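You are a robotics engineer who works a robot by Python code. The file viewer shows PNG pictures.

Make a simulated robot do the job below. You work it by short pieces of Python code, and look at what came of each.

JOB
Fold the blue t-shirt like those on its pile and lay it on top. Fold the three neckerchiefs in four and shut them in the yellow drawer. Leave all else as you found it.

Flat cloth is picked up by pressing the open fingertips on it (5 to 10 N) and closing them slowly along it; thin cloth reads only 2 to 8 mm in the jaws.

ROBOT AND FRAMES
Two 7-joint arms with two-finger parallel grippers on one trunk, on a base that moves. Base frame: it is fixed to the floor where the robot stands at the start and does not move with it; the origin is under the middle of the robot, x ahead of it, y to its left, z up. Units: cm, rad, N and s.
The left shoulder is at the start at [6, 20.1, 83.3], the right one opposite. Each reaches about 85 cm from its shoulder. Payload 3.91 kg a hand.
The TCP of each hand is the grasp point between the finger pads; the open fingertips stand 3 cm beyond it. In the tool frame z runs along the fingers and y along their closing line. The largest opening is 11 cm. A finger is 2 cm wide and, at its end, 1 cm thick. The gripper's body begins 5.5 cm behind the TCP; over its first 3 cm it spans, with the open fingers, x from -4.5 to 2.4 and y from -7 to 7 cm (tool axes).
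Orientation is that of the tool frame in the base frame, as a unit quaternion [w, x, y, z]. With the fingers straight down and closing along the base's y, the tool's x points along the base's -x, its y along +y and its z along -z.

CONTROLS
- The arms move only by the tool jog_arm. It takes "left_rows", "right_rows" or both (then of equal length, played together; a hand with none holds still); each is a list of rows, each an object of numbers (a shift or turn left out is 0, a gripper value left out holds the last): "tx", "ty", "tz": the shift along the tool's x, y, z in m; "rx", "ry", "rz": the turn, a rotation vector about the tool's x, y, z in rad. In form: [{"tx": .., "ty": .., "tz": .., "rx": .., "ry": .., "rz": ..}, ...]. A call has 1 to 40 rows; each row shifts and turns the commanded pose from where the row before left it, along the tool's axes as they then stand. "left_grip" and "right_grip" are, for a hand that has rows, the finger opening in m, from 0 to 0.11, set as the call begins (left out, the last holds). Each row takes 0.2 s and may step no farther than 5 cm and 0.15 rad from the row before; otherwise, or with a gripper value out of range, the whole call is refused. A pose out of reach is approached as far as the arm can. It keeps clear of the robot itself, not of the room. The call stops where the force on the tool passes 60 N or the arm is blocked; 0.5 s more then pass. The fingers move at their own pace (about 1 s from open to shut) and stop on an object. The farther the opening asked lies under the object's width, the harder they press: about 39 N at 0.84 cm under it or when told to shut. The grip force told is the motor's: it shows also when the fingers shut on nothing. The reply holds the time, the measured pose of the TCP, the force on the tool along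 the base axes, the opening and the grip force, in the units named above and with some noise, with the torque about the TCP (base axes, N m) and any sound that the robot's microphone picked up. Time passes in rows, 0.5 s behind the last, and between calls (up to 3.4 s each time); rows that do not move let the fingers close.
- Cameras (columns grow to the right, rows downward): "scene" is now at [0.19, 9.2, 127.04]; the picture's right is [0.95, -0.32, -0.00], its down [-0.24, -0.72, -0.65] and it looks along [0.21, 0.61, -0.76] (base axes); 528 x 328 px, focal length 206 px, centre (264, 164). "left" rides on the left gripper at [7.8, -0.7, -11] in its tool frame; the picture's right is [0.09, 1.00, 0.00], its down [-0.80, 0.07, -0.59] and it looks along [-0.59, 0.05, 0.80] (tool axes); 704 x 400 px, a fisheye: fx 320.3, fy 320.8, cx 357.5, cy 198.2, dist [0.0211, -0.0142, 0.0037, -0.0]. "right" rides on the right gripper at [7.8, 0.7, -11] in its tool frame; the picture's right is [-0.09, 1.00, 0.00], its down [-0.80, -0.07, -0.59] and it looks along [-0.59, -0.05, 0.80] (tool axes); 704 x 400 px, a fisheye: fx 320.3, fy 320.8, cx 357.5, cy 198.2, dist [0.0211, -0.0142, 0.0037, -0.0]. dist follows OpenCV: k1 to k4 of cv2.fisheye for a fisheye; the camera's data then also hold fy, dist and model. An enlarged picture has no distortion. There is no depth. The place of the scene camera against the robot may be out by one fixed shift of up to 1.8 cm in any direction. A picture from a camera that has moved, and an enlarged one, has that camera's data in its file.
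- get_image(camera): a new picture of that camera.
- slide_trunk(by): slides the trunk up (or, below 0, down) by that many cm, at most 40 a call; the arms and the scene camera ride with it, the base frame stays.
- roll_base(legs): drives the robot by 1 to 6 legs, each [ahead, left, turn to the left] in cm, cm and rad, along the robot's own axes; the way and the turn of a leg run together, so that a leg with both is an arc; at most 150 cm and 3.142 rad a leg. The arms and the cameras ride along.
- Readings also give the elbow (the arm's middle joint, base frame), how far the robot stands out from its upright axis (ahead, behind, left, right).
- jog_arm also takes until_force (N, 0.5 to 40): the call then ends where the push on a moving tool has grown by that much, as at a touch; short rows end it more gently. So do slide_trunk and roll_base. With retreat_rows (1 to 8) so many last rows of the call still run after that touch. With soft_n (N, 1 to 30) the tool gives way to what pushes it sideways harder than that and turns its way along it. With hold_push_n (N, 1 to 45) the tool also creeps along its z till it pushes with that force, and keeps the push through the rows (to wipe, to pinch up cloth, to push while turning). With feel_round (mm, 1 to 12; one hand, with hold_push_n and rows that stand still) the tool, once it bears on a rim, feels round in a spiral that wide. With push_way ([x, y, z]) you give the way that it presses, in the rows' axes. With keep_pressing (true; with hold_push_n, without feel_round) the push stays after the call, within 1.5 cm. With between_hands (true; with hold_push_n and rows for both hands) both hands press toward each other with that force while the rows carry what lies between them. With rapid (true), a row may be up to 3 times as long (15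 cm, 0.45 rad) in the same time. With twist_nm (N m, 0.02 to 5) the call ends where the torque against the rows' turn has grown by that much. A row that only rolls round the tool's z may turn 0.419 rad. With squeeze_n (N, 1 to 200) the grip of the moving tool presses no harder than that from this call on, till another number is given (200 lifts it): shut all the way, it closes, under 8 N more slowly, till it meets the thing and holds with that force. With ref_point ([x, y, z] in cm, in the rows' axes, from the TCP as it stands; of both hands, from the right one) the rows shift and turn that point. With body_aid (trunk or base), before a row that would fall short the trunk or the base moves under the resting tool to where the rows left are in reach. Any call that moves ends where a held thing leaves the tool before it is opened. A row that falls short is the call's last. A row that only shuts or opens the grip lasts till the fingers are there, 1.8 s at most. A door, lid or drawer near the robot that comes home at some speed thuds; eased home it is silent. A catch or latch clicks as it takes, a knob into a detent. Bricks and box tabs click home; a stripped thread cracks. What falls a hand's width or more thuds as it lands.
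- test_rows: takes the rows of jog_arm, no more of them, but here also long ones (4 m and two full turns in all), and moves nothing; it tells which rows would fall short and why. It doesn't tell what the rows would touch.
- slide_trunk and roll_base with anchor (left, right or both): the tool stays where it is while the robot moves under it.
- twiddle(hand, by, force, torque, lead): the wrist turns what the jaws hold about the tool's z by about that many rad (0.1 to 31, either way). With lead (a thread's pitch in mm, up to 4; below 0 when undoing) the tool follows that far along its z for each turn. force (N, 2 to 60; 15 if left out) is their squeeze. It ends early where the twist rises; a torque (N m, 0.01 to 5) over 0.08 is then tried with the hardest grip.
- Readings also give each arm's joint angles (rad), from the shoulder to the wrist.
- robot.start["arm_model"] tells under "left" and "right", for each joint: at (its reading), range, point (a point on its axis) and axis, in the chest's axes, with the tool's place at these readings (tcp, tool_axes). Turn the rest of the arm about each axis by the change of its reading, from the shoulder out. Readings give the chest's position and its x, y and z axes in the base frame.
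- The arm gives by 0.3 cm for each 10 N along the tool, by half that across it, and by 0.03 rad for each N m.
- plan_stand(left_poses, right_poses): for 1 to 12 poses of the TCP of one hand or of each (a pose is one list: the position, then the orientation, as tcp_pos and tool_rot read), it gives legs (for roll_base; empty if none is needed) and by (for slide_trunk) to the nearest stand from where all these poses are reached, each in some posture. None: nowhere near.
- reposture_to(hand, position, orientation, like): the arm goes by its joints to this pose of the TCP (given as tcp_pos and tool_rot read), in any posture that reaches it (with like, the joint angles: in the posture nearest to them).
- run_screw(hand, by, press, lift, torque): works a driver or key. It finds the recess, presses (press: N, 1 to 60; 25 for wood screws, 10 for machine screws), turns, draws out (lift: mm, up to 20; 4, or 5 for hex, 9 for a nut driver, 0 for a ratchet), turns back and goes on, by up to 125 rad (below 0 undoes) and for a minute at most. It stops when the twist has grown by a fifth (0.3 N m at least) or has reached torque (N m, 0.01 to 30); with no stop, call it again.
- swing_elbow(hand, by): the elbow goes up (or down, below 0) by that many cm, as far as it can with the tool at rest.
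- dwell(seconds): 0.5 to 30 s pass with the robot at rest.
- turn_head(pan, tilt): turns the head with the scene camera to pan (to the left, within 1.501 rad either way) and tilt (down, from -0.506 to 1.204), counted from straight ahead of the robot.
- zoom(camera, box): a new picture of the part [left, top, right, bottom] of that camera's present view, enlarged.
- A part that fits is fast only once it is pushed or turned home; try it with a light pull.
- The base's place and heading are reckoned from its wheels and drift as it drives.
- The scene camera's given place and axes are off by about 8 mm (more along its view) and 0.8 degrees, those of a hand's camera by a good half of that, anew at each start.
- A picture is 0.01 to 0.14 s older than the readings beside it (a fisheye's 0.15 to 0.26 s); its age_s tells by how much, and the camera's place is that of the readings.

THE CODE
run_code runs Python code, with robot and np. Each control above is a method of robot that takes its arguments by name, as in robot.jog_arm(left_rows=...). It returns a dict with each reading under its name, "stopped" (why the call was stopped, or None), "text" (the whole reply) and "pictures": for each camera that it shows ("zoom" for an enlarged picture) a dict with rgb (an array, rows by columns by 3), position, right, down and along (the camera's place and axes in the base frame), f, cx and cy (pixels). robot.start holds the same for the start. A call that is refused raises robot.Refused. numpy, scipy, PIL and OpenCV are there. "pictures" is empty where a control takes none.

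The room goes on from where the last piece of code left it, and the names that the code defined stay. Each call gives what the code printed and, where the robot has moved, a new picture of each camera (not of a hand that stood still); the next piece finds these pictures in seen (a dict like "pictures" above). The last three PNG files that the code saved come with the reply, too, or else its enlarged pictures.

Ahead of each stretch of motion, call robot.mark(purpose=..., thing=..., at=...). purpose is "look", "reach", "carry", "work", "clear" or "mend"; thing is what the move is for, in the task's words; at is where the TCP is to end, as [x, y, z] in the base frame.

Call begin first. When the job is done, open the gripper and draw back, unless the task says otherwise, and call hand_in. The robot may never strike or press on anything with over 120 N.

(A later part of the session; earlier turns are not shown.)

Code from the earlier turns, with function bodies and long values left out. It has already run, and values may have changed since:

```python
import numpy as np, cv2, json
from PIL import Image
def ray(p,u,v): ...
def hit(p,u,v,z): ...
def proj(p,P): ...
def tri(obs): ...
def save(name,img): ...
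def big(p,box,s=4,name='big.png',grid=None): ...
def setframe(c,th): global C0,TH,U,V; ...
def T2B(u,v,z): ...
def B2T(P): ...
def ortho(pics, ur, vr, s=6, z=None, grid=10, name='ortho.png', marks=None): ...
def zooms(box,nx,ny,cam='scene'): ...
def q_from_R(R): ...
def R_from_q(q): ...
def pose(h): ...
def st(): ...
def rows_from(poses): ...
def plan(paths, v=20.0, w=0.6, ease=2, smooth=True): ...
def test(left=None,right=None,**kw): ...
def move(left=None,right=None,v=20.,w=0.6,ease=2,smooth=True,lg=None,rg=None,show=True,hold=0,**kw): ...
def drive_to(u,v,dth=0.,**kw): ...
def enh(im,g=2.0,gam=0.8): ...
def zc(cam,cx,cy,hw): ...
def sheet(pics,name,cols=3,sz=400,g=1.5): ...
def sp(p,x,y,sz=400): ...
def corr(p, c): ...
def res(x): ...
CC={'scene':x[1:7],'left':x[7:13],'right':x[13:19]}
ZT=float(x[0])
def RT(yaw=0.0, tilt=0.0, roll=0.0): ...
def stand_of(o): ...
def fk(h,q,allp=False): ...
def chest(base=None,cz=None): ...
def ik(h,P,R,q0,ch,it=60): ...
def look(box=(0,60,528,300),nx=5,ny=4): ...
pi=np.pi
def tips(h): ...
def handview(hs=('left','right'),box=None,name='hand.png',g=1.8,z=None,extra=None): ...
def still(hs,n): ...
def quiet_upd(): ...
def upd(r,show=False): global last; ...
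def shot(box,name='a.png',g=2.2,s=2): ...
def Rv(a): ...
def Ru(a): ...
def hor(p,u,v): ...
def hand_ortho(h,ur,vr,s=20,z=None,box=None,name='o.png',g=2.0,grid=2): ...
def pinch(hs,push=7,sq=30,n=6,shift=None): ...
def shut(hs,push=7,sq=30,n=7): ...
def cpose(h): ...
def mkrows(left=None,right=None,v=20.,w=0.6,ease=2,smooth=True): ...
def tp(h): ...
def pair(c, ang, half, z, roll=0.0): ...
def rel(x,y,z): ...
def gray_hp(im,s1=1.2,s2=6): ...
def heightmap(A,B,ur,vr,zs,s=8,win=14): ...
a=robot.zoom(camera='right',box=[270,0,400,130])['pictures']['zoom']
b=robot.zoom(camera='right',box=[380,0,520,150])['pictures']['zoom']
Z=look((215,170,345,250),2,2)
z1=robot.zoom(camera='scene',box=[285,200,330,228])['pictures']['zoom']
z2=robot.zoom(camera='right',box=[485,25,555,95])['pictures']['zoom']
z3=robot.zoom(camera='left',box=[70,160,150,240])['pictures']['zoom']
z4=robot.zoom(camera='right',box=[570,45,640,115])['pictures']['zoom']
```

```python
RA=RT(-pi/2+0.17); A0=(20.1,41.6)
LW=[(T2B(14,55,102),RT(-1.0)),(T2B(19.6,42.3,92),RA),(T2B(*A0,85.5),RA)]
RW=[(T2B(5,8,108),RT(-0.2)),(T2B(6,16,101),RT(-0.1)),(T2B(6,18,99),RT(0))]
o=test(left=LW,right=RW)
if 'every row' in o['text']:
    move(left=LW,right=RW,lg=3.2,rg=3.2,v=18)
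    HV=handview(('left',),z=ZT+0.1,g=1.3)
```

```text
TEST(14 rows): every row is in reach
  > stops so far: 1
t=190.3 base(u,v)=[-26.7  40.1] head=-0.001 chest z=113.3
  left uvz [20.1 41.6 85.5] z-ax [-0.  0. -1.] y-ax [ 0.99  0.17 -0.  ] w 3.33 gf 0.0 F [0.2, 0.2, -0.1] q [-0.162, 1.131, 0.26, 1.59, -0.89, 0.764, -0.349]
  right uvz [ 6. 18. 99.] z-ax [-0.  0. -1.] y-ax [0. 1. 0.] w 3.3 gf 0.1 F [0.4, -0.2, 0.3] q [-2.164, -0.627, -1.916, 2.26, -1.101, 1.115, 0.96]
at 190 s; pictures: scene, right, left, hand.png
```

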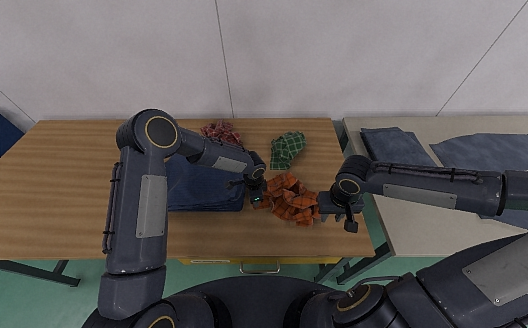

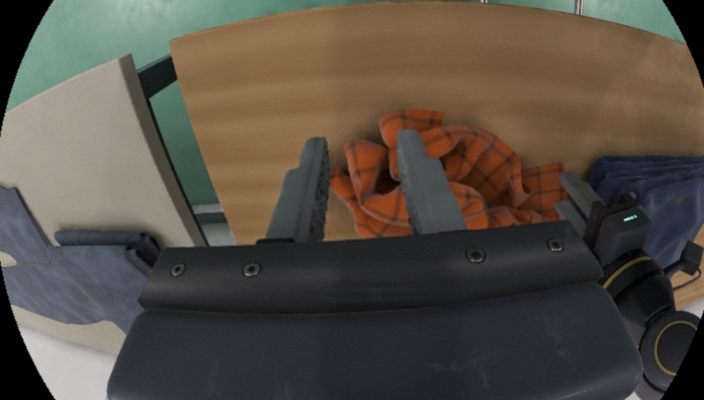

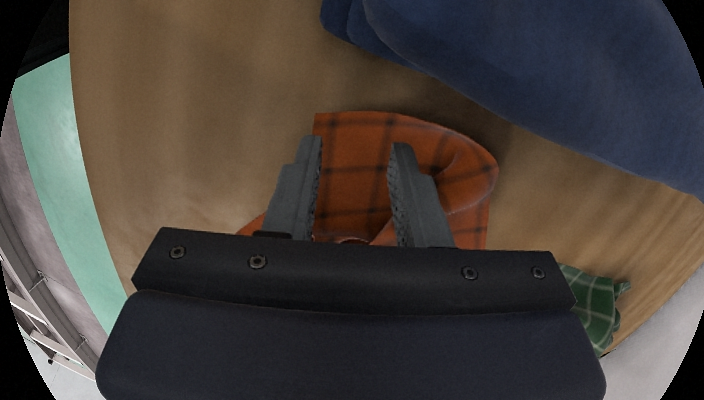

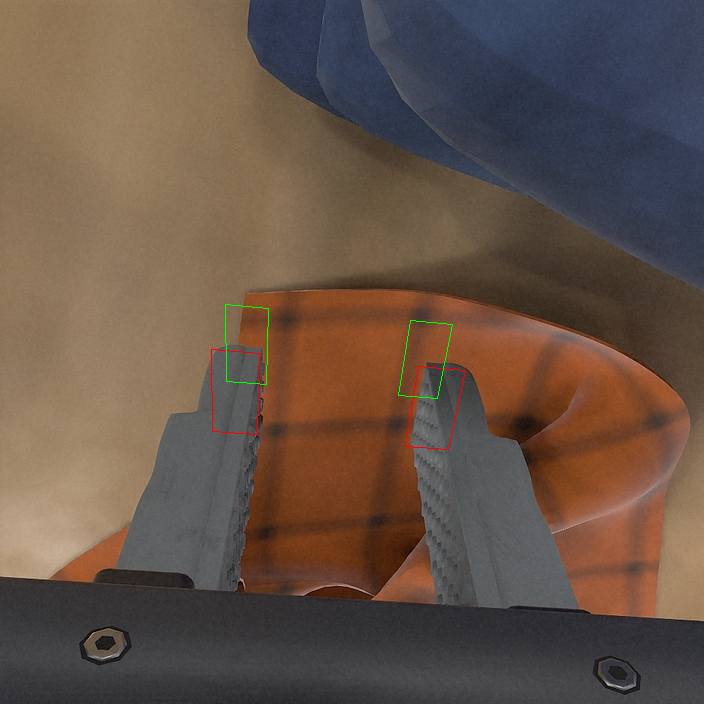

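```python
A0=(20.35,41.55)
move(left=[(T2B(*A0,83.8),RA)],v=8,show=False)
pinch(('left',),push=7,n=5)
shut(('left',),push=7,sq=30,n=6)
HV=handview(('left',),g=1.3)
```

```text
> stops so far: 1
  > stops so far: 1
t=192.8 base(u,v)=[-26.7  40.1] head=-0.001 chest z=113.4
  left uvz [20.4 41.5 83.1] z-ax [ 0.  0. -1.] y-ax [0.99 0.17 0.  ] w 3.2 gf 0.0 F [-0.1, 0.7, 9.8] q [-0.164, 1.189, 0.232, 1.56, -0.911, 0.726, -0.34]
  right uvz [ 6. 18. 99.] z-ax [-0.  0. -1.] y-ax [0. 1. 0.] w 3.3 gf 0.2 F [0.4, -0.3, 0.5] q [-2.166, -0.628, -1.918, 2.258, -1.103, 1.115, 0.96]
  > stops so far: 1
t=195.4 base(u,v)=[-26.7  40.1] head=-0.001 chest z=113.4
  left uvz [20.4 41.5 83.1] z-ax [ 0.  0. -1.] y-ax [0.99 0.17 0.  ] w 0.2 gf 39.2 F [1.1, 0.4, 6.7] q [-0.168, 1.189, 0.232, 1.559, -0.913, 0.728, -0.339]
  right uvz [ 6. 18. 99.] z-ax [-0.  0. -1.] y-ax [0. 1. 0.] w 3.3 gf 0.0 F [0.4, -0.3, 0.3] q [-2.164, -0.628, -1.916, 2.26, -1.101, 1.115, 0.96]
at 195 s; pictures: scene, left, hand.png
```

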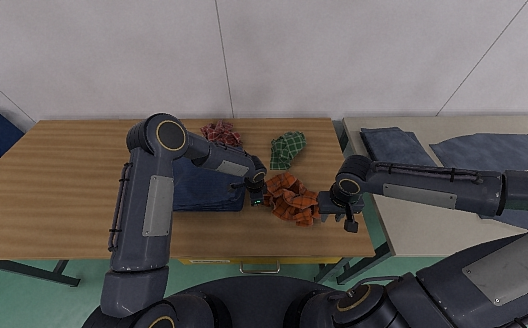

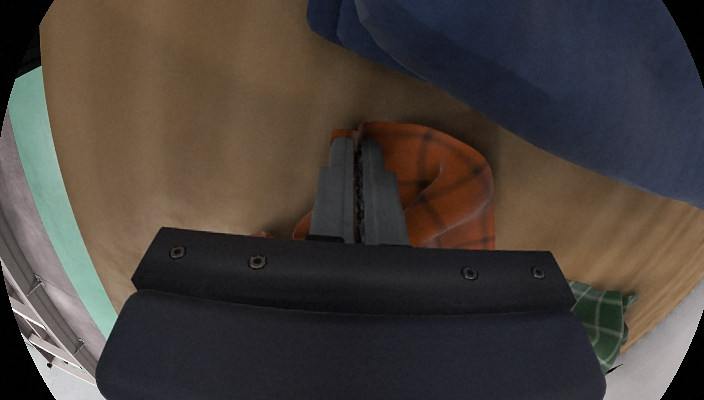

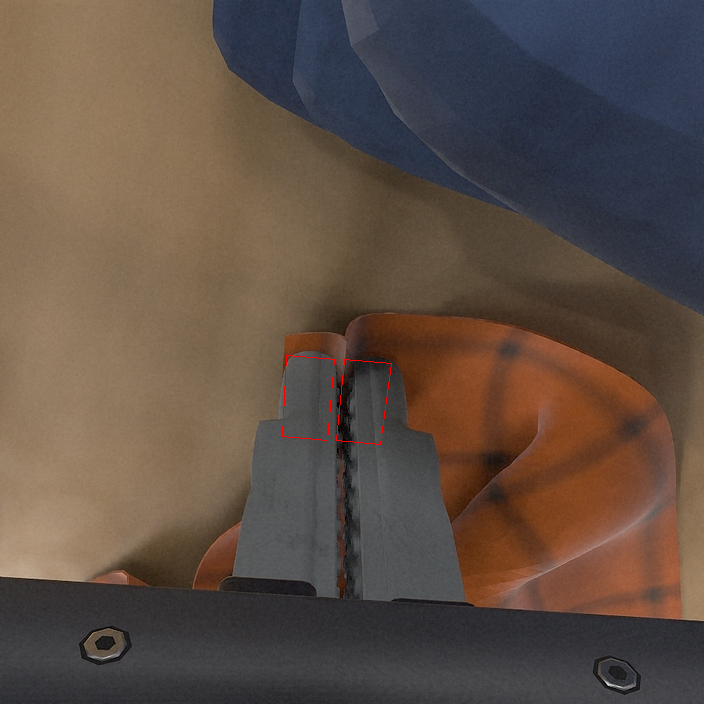

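```python
robot.mark(purpose='work',thing='orange neckerchief',at=list(T2B(28,42,105)))
RLm=RT(-pi/2)
move(left=[(T2B(21.5,41,91),RA),(T2B(28,41.5,105),RLm)],v=14)
z=shot([235,150,355,240],g=1.5)
b=hand_ortho('right',(2,32),(10,45),s=24,z=ZT+0.1,grid=5,box=[330,60,570,250],g=1.4); save('b.png',b)
```

```text
> stops so far: 1
t=198.0 base(u,v)=[-26.7  40.1] head=-0.001 chest z=113.3
  left uvz [ 27.9  41.6 105. ] z-ax [ 0. -0. -1.] y-ax [1. 0. 0.] w 0.2 gf 38.9 F [0.3, -0.1, -0.2] q [-0.182, 0.935, 0.438, 1.211, -0.686, 1.299, -0.808]
  right uvz [ 6. 18. 99.] z-ax [-0.  0. -1.] y-ax [0. 1. 0.] w 3.3 gf 0.0 F [0.1, -0.3, 0.4] q [-2.164, -0.627, -1.916, 2.26, -1.101, 1.114, 0.96]
at 199 s; pictures: scene, left, a.png, b.png
```

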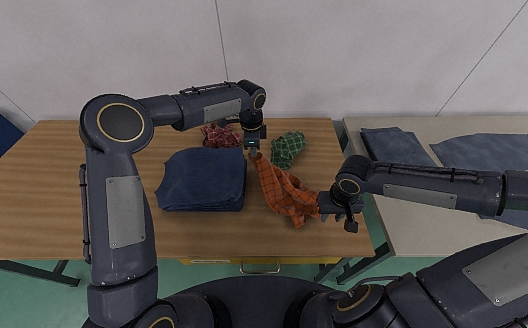

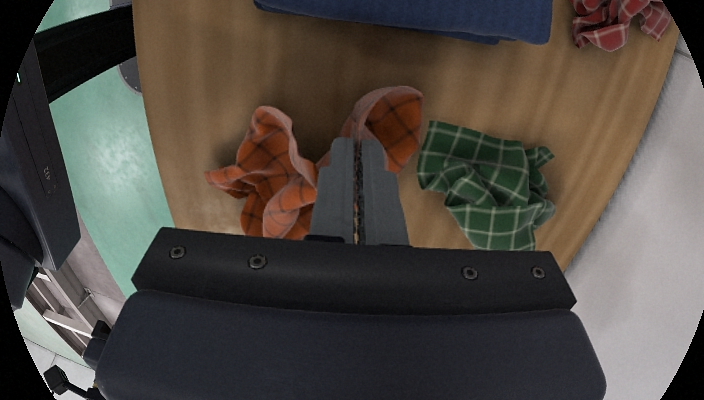

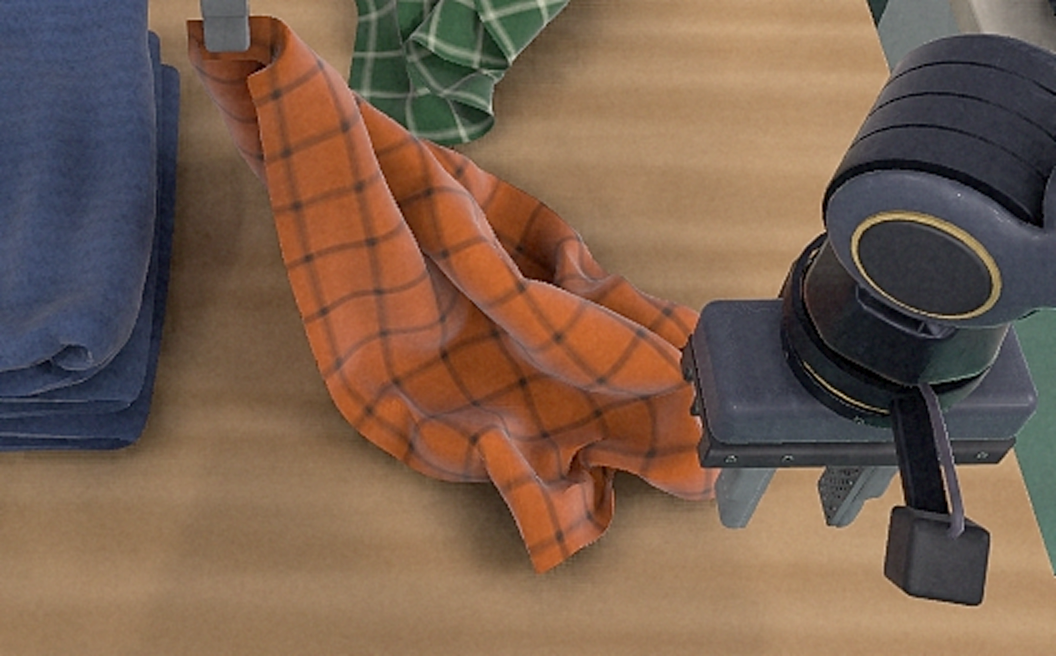

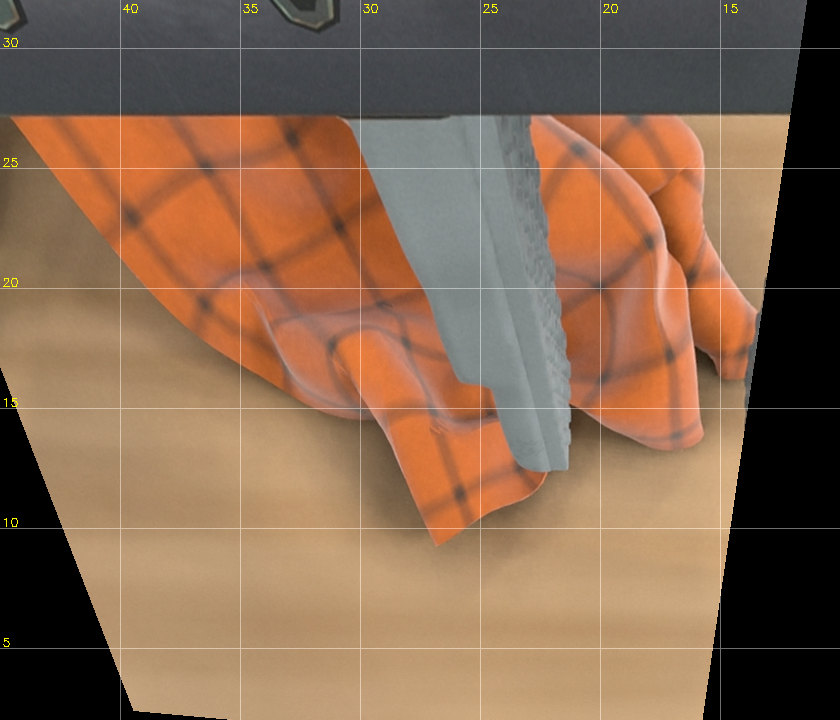

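```python
zr=corr(robot.zoom(camera='right',box=[370,85,470,185])['pictures']['zoom'],CC['right'])
save('b.png',enh(zr['rgb'],1.4))
Pb=T2B(9.3,26.8,ZT+0.1); q=proj(zr,Pb)
X,e=tri([(z,540/2,572/2),(zr,*q)]); print(B2T(X),e)
RB=RT(0.47); Bc=B2T(X)[:2]; B0=Bc+2.2*np.array([0.45,-0.89])+1.3*np.array([0.89,0.45]); print(B0)
H1=Rv(0.6)@RT(-pi/2); H2=Rv(0.6)@RT(pi/2)
RW=[(T2B(*B0,87),RB),(T2B(*B0,83),RB),(T2B(14,20,105),RT(1.2)),(T2B(12,18,135),H2),(T2B(40,18,100),H2),(T2B(10,18,85),RT(pi/2))]
LW=[(T2B(28,41.6,105),RLm),(T2B(28,41.6,105),RLm),(T2B(20,50,112),RLm),(T2B(12,60,135),H1),(T2B(40,60,100),H1),(T2B(10,60,85),RLm)]
o=test(left=LW,right=RW)
```

```text
[ 8.84606983 26.48361066 81.20917308] [np.float64(0.05094315033789951), np.float64(0.0509431503378981)]
[10.99306983 25.11061066]
TEST(40 rows): right hand would fall short: row 3, 4, 5, 6, 7, 8, 9, 10, 11, 12, 13, 26, 27, 28, 29, 30, 31, 32, 33, 34, 35, 36, 37 (row 3: joint 1, 2 at its end (1 is at the shoulder); short by 2.6 cm and 0.087 rad; another posture of the arm reaches the last pose; with body_aid the robot looks for a place from which the rows are in reach)
at 199 s; pictures: scene, b.png
```

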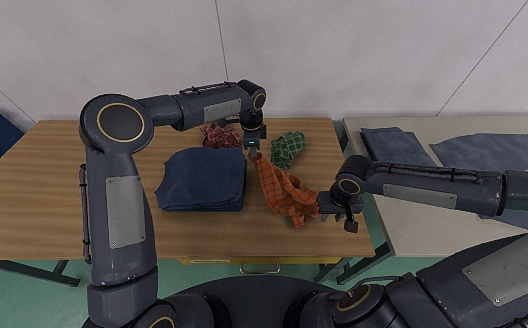

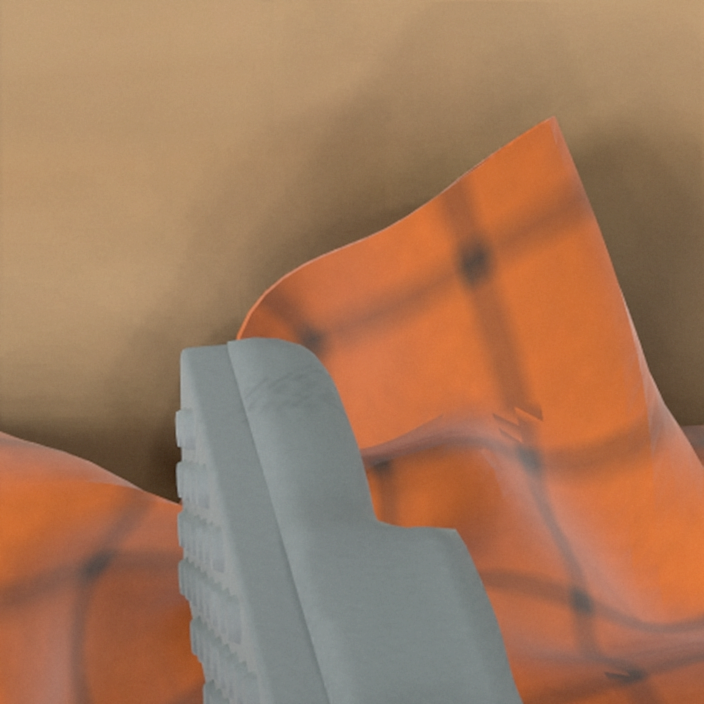

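```python
robot.mark(purpose='reach',thing='orange neckerchief',at=list(T2B(*B0,83.1)))
P=T2B(8.5,21,97); q,e1,e2=ik('right',P,RB,[-0.3,0.55,-0.55,2.0,0,0.6,0],chest()); print(q.round(2),e1,e2)
upd(robot.reposture_to(hand='right',position=[float(x) for x in P],orientation=[float(x) for x in q_from_R(RB)],like=[float(x) for x in q]),show=True)
o=test(left=LW,right=RW)
```

```text
[-0.5   0.48 -0.49  2.19 -0.25  0.55 -0.2 ] 0.01398435306808974 0.00038339785525658273
  > stops so far: 1
t=202.4 base(u,v)=[-26.7  40.1] head=-0.001 chest z=113.3
  left uvz [ 27.9  41.7 105. ] z-ax [ 0. -0. -1.] y-ax [1. 0. 0.] w 0.2 gf 39.1 F [0.3, -0.3, -0.4] q [-0.18, 0.935, 0.438, 1.213, -0.686, 1.299, -0.808]
  right uvz [ 8.5 21.  97. ] z-ax [-0.  0. -1.] y-ax [-0.45  0.89  0.  ] w 3.3 gf 0.0 F [-0.2, 0.1, 0.4] q [-0.499, 0.475, -0.489, 2.194, -0.251, 0.555, -0.204]
TEST(40 rows): every row is in reach
at 202 s; pictures: scene, right
```

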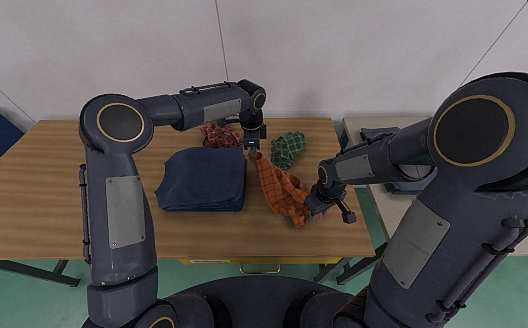

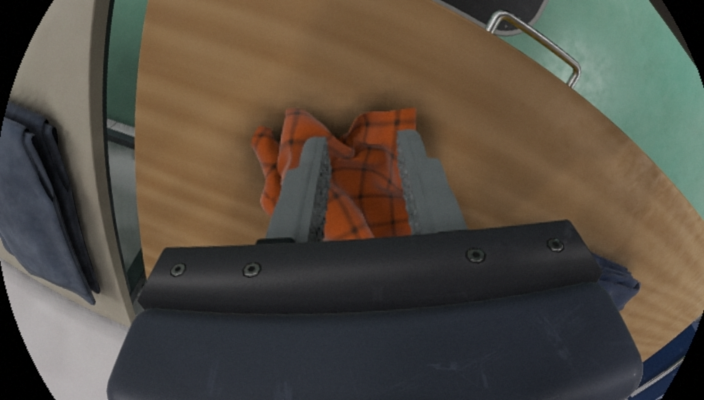

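```python
move(right=[(T2B(*B0,86.5),RB)],v=12,rg=2.9)
HV=handview(('right',),z=ZT+0.8,g=1.3)
```

```text
> stops so far: 1
t=204.3 base(u,v)=[-26.7  40.1] head=-0.001 chest z=113.3
  left uvz [ 27.9  41.7 105. ] z-ax [ 0. -0. -1.] y-ax [1. 0. 0.] w 0.2 gf 39.2 F [0.4, 0.1, -0.5] q [-0.18, 0.934, 0.438, 1.215, -0.686, 1.297, -0.806]
  right uvz [10.9 25.1 86.5] z-ax [-0.  0. -1.] y-ax [-0.45  0.89  0.  ] w 2.9 gf 0.2 F [-0.2, 0.1, 0.2] q [-0.412, 0.88, -0.387, 2.086, -0.178, 0.272, -0.152]
at 204 s; pictures: scene, right, hand.png
```

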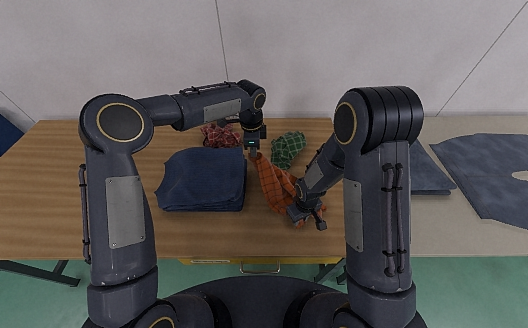

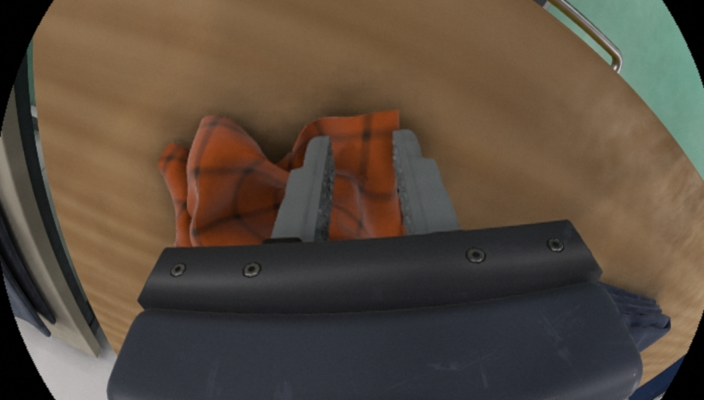

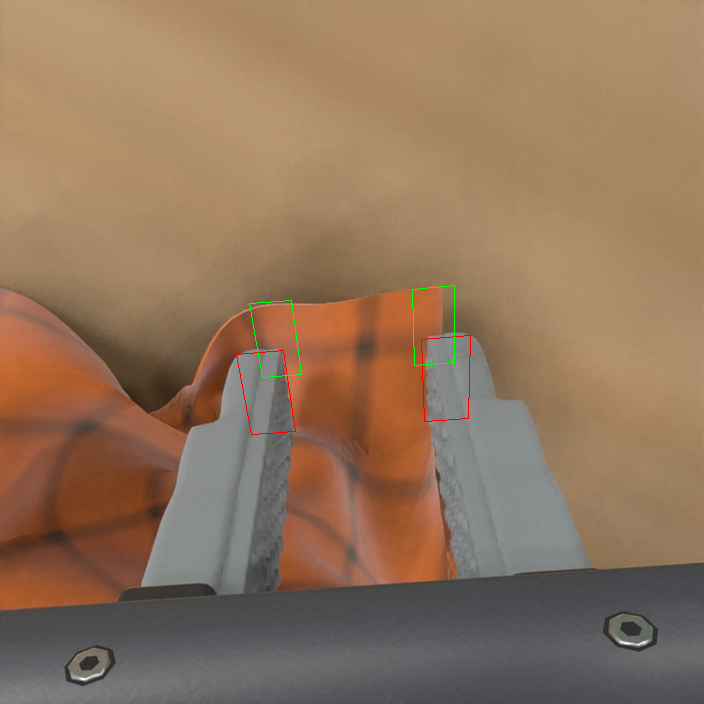

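```python
B0=B0+0.45*np.array([0.89,0.45])+0.2*np.array([0.45,-0.89])
move(right=[(T2B(*B0,85.3),RB),(T2B(*B0,83.8),RB)],v=8,show=False)
pinch(('right',),push=7,n=5)
shut(('right',),push=7,sq=30,n=6)
HV=handview(('right',),g=1.3)
```

```text
> stops so far: 1
  > stops so far: 1
t=206.7 base(u,v)=[-26.7  40.1] head=-0.001 chest z=113.3
  left uvz [ 27.9  41.7 105. ] z-ax [ 0.   -0.01 -1.  ] y-ax [1. 0. 0.] w 0.2 gf 39.4 F [0.2, 0.3, 0.0] q [-0.18, 0.935, 0.438, 1.215, -0.686, 1.297, -0.806]
  right uvz [11.5 25.2 83.2] z-ax [-0.   -0.01 -1.  ] y-ax [-0.45  0.89 -0.  ] w 2.9 gf 0.0 F [-0.3, -1.1, 8.5] q [-0.375, 0.991, -0.379, 2.032, -0.176, 0.211, -0.147]
  > stops so far: 1
t=209.2 base(u,v)=[-26.7  40.1] head=-0.001 chest z=113.3
  left uvz [ 27.9  41.7 105. ] z-ax [ 0.   -0.01 -1.  ] y-ax [1. 0. 0.] w 0.2 gf 38.8 F [0.1, 0.2, -0.2] q [-0.18, 0.935, 0.438, 1.213, -0.686, 1.299, -0.808]
  right uvz [11.5 25.1 83.2] z-ax [ 0. -0. -1.] y-ax [-0.45  0.89 -0.  ] w 0.47 gf 31.2 F [-0.2, -0.6, 7.5] q [-0.374, 0.99, -0.377, 2.035, -0.178, 0.206, -0.148]
at 209 s; pictures: scene, right, hand.png
```

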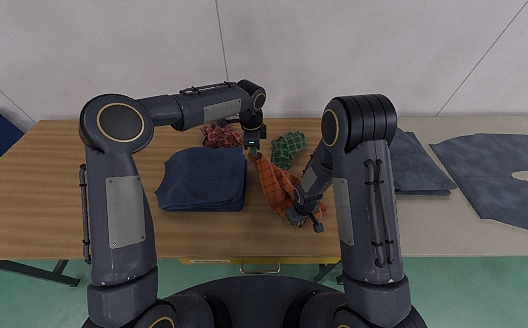

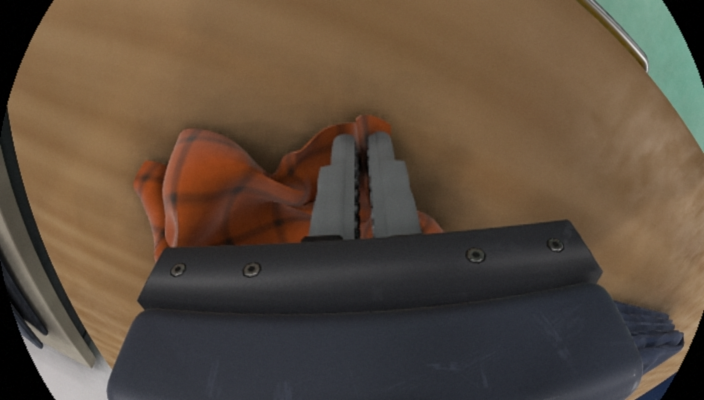

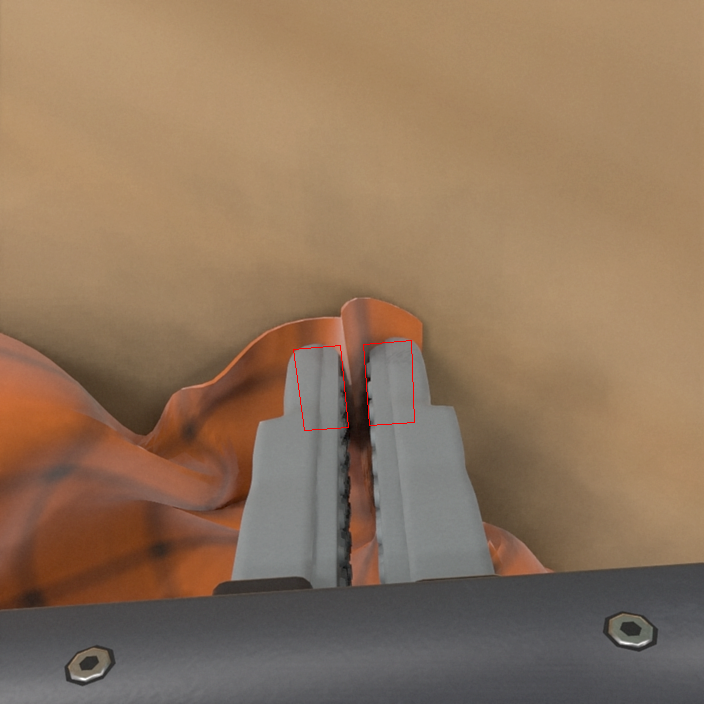

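```python
robot.mark(purpose='work',thing='orange neckerchief',at=list(T2B(14,22,132)))
H1=Rv(0.6)@RT(-pi/2); H2=Rv(0.6)@RT(pi/2)
RW=[(T2B(12.5,24.5,93),RT(0.8)),(T2B(14,23,112),Rv(0.25)@RT(1.4)),(T2B(14,22,130),H2)]
LW=[(T2B(26,42,107),RLm),(T2B(19,46,117),Rv(0.25)@RLm),(T2B(14,50,130),H1)]
o=test(left=LW,right=RW)
if 'every row' in o['text']:
    move(left=LW,right=RW,v=18)
    z=shot([130,60,400,260],g=1.4)
```

```text
TEST(13 rows): every row is in reach
  > stops so far: 1
t=213.4 base(u,v)=[-26.7  40.1] head=-0.001 chest z=113.4
  left uvz [ 14.1  49.8 130.1] z-ax [ 0.56  0.   -0.83] y-ax [ 0.83 -0.    0.56] w 0.2 gf 38.8 F [-0.8, -1.0, -1.0] q [-0.187, 0.037, 0.571, 1.726, -0.71, 1.213, -0.719]
  right uvz [ 14.   22.1 130.1] z-ax [ 0.56  0.   -0.83] y-ax [-0.83 -0.   -0.56] w 0.38 gf 27.4 F [0.2, 0.1, -0.3] q [-0.593, -0.119, -0.063, 1.775, -0.623, 1.15, -0.993]
at 214 s; pictures: scene, right, left, a.png
```

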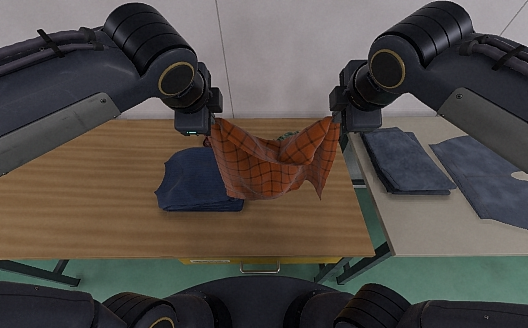

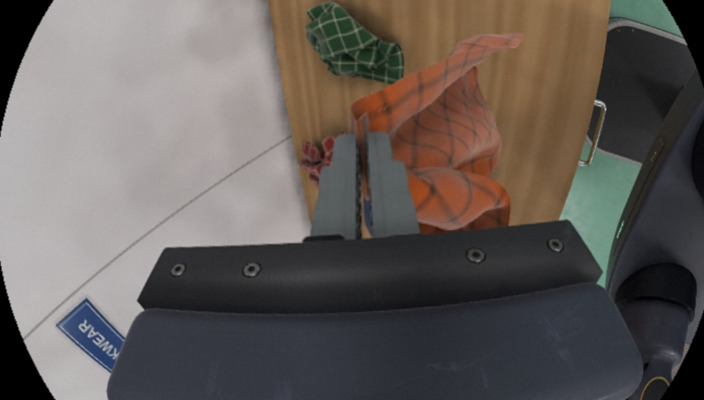

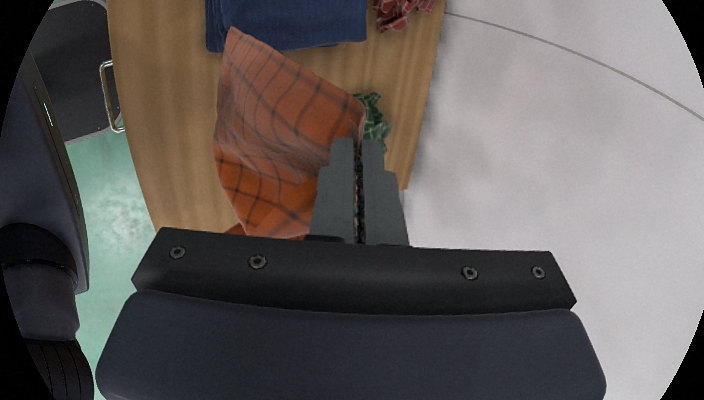

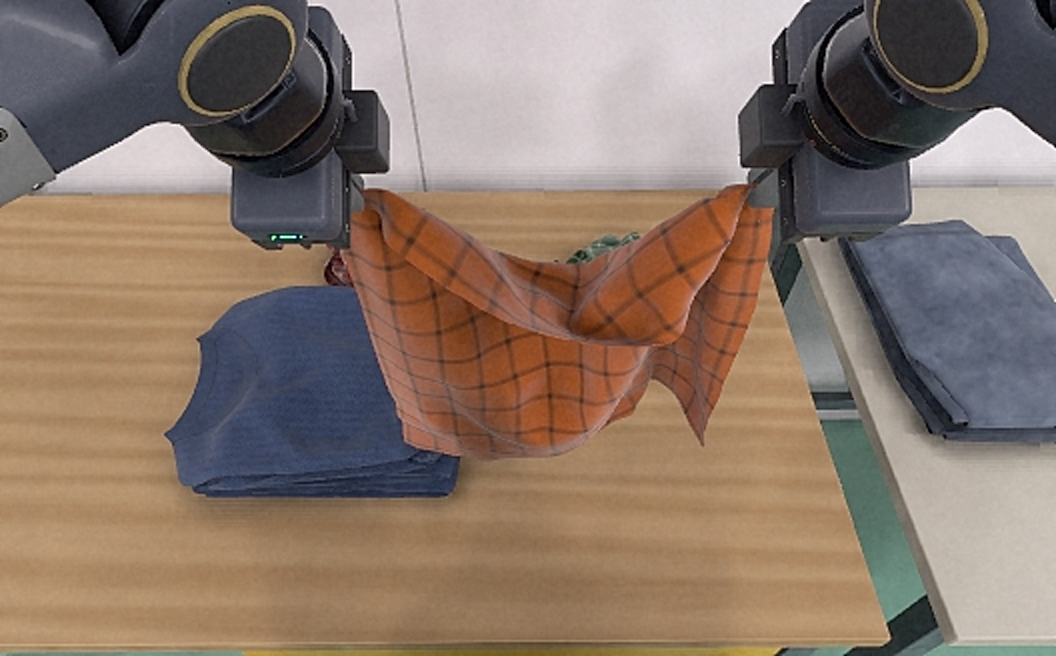

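```python
move(left=[(T2B(13,54,131),H1)],right=[(T2B(13,18,131),H2)],v=4,until_force=4)
z=shot([120,60,410,260],g=1.4)
```

```text
> stops so far: 1
t=218.6 base(u,v)=[-26.7  40.1] head=-0.001 chest z=113.4
  left uvz [ 13.  54. 131.] z-ax [ 0.56  0.   -0.83] y-ax [ 0.83 -0.    0.56] w 0.2 gf 38.7 F [-1.0, -0.7, -0.8] q [-0.131, -0.086, 0.497, 1.754, -0.609, 1.19, -0.887]
  right uvz [ 13.   17.9 130.9] z-ax [ 0.56  0.   -0.83] y-ax [-0.83 -0.   -0.56] w 0.38 gf 27.2 F [-0.3, 0.0, 0.0] q [-0.56, -0.199, -0.117, 1.77, -0.592, 1.171, -1.122]
at 219 s; pictures: scene, right, left, a.png
```

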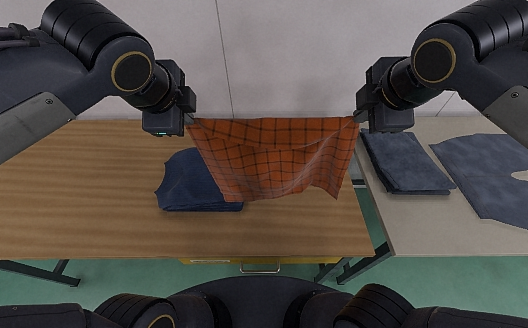

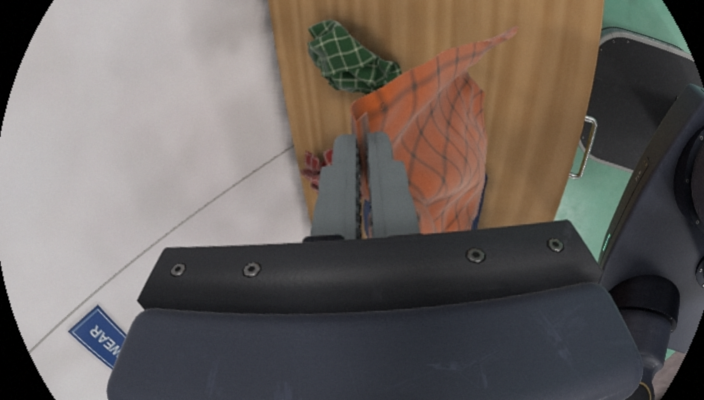

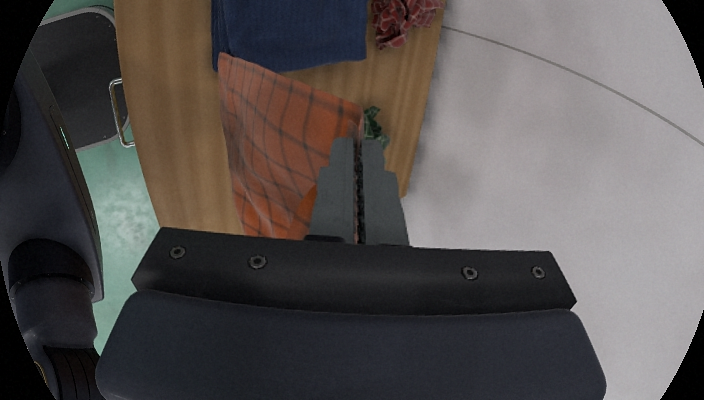

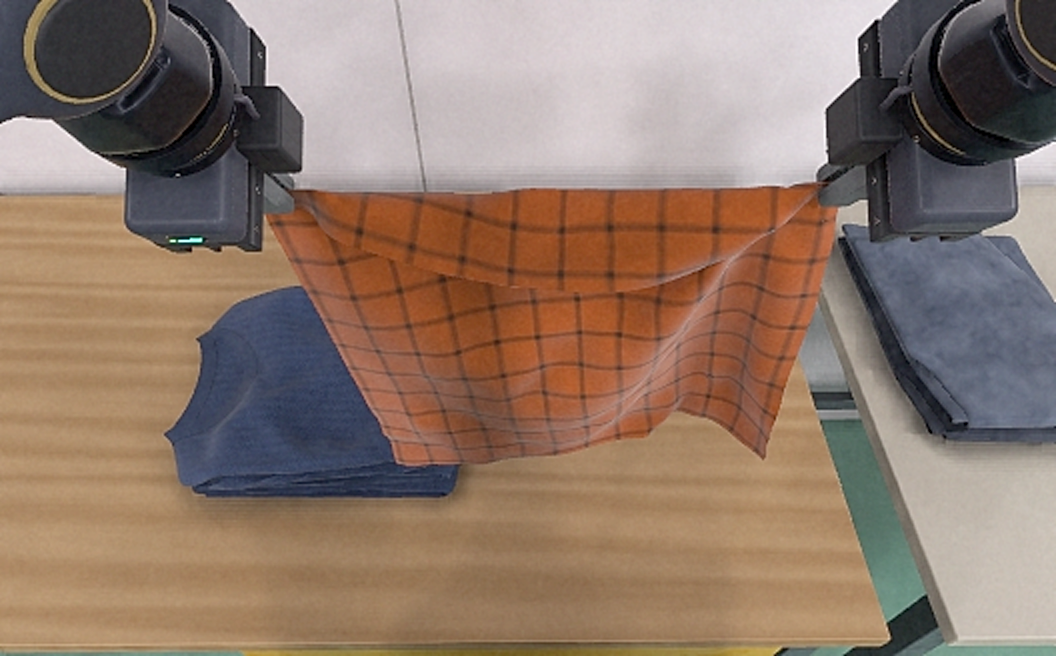

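```python
move(left=[(T2B(13,55.5,131),H1)],right=[(T2B(13,16.5,131),H2)],v=3,until_force=4)
z=shot([120,60,410,260],g=1.4)
a=robot.zoom(camera='scene',box=[170,100,230,140])['pictures']['zoom']; b=robot.zoom(camera='scene',box=[325,100,385,140])['pictures']['zoom']
save('b.png',enh(np.hstack([a['rgb'],b['rgb']]),1.5))
```

```text
> stops so far: 1
t=220.4 base(u,v)=[-26.7  40.1] head=-0.001 chest z=113.4
  left uvz [ 12.9  55.4 131. ] z-ax [ 0.57 -0.   -0.82] y-ax [0.82 0.   0.57] w 0.2 gf 39.4 F [-0.9, -1.6, -0.6] q [-0.115, -0.117, 0.464, 1.768, -0.586, 1.166, -0.939]
  right uvz [ 13.   16.6 131. ] z-ax [ 0.56  0.   -0.83] y-ax [-0.83 -0.   -0.56] w 0.38 gf 27.9 F [-0.1, 1.0, -0.2] q [-0.55, -0.215, -0.143, 1.763, -0.579, 1.169, -1.169]
at 221 s; pictures: scene, right, left, a.png, b.png
```

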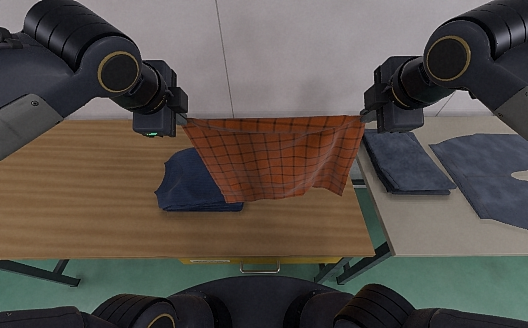

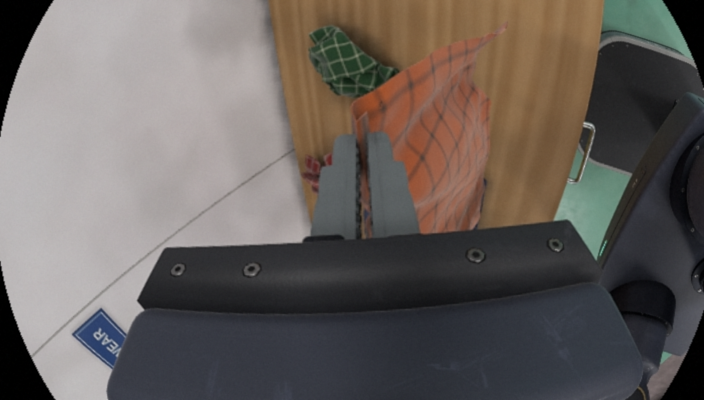

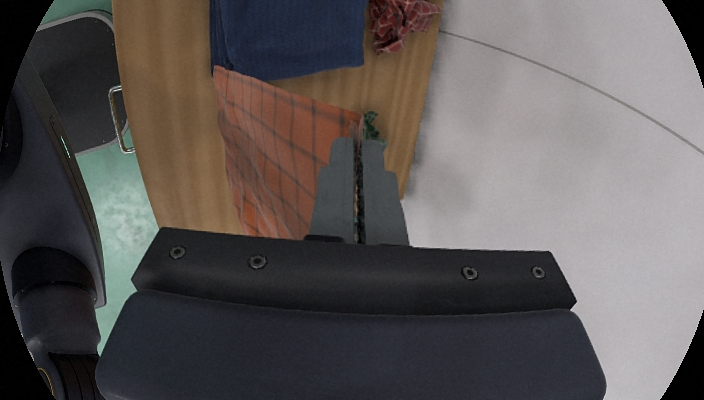

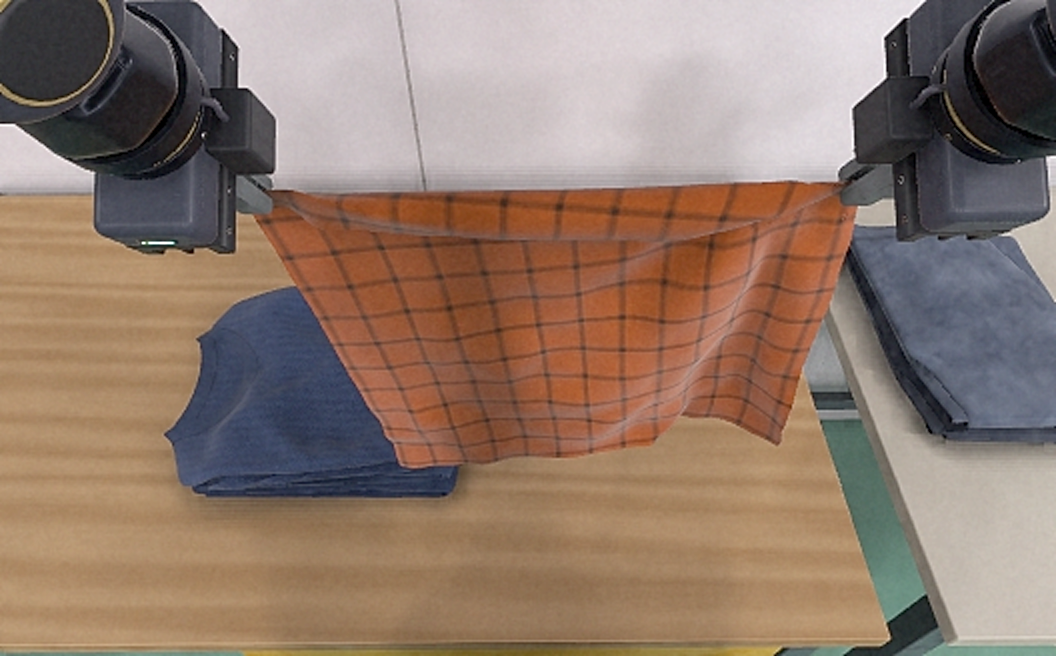

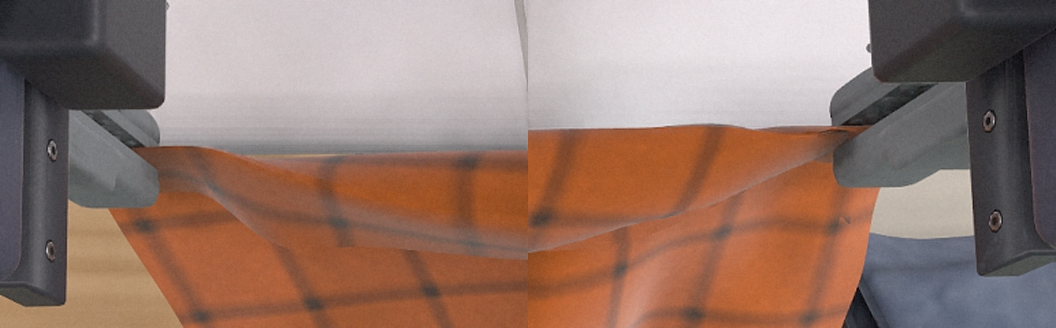

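```python
robot.mark(purpose='carry',thing='orange neckerchief',at=list(T2B(22,143,134)))
move(left=[(T2B(12.5,55.5,135),H1)],right=[(T2B(12.5,16.7,135),H2)],v=10,show=False)
drive_to(-18,127)
def tipw(u,v,h,R):  # TCP pose from fingertip position, h above the table
    return (T2B(u,v,ZT+0.1+h)-3*R[:,2],R)
def both(u,vc,h,tilt,sep,yl=-pi/2,yr=pi/2,du=0):
    return tipw(u+du,vc+sep/2,h,Rv(tilt)@RT(yl)),tipw(u-du,vc-sep/2,h,Rv(tilt)@RT(yr))
vc=(tp('left')[1]+tp('right')[1])/2; print(vc)
z=shot([120,40,410,260],g=1.4)
```

```text
> stops so far: 1
leg [8.6260e+00 8.6915e+01 1.0000e-03]
  > stops so far: 1
t=227.7 base(u,v)=[-18.4 128.7] head=-0.011 chest z=113.4
  left uvz [ 21.6 143.6 135. ] z-ax [ 0.57 -0.   -0.82] y-ax [ 0.82 -0.    0.57] w 0.2 gf 38.9 F [-0.7, -1.7, -1.0] q [-0.134, -0.106, 0.487, 1.635, -0.574, 1.295, -0.974]
  right uvz [ 21.3 104.8 135. ] z-ax [ 0.57 -0.01 -0.82] y-ax [-0.82  0.01 -0.57] w 0.38 gf 27.6 F [-0.4, 0.8, -0.1] q [-0.562, -0.202, -0.099, 1.639, -0.576, 1.29, -1.173]
124.17827247171806
at 229 s; pictures: scene, right, left, a.png
```

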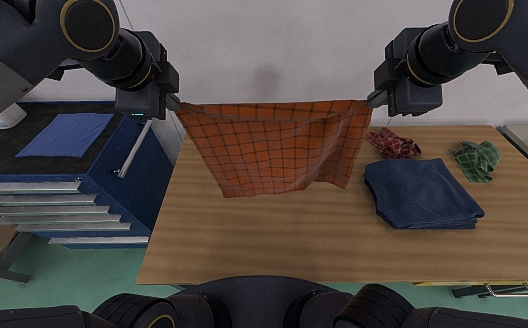

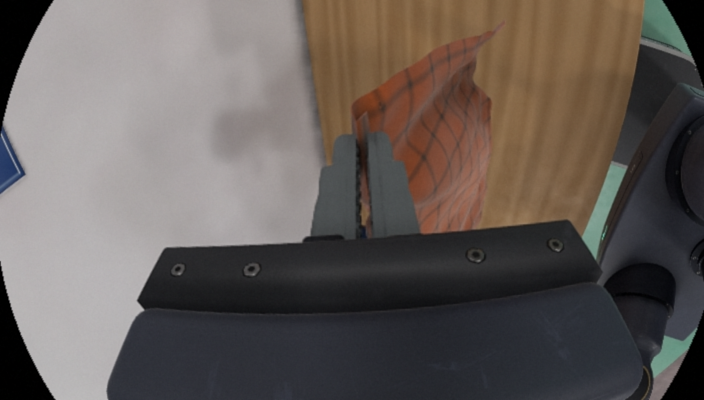

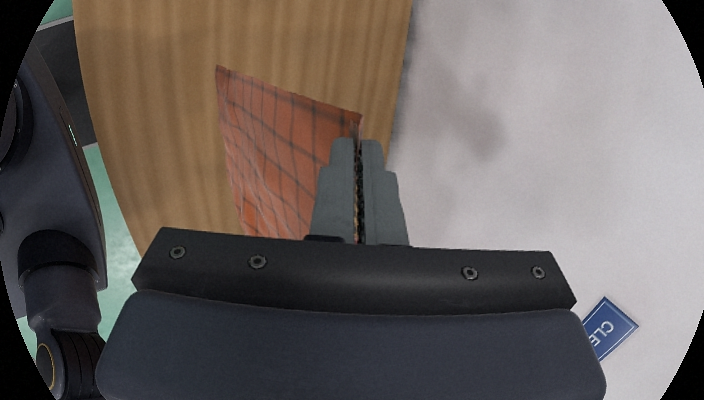

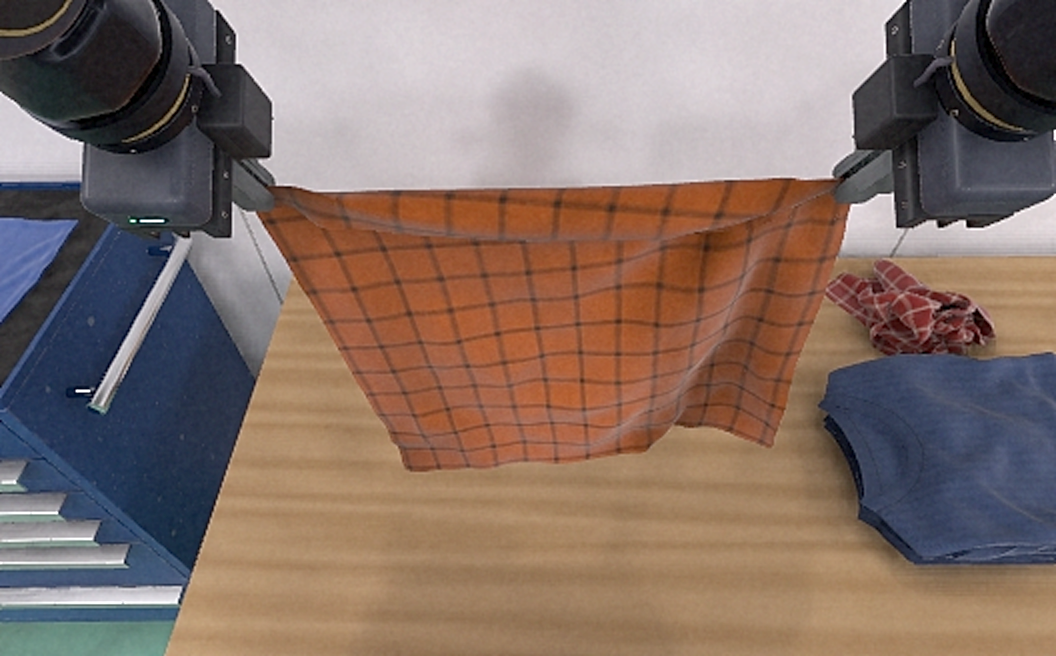

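```python
SEP=38.8
robot.mark(purpose='work',thing='orange neckerchief',at=list(T2B(60,vc+SEP/2,92)))
seq=[both(20,vc,42,0.6,SEP),both(24,vc,34,0.6,SEP),both(36,vc,24,0.6,SEP),both(50,vc,14,0.55,SEP),both(61.5,vc,9,0.5,SEP)]
o=test(left=[s[0] for s in seq],right=[s[1] for s in seq])
if 'every row' in o['text']:
    move(left=[s[0] for s in seq],right=[s[1] for s in seq],v=16)
    Z=look((190,130,360,250),3,2)
    o=ortho(Z,(15,72),(92,156),s=15,grid=5,z=ZT+0.1,name='o.png'); save('o.png',enh(np.array(Image.open('o.png')),1.4))
```

```text
TEST(17 rows): every row is in reach
  > stops so far: 1
t=233.8 base(u,v)=[-18.5 128.6] head=-0.011 chest z=113.5
  left uvz [ 60.1 143.6  91.7] z-ax [ 0.48 -0.   -0.88] y-ax [0.88 0.   0.48] w 0.2 gf 39.1 F [-0.6, -1.2, -0.8] q [0.073, 1.389, 0.447, 0.595, -1.025, 0.829, -1.164]
  right uvz [ 60.1 104.8  91.7] z-ax [ 0.48 -0.   -0.88] y-ax [-0.88  0.   -0.48] w 0.38 gf 27.2 F [-0.3, -0.1, 0.1] q [0.086, 1.337, 0.082, 0.567, -0.506, 0.745, -1.47]
at 234 s; pictures: scene, right, left, o.png
```

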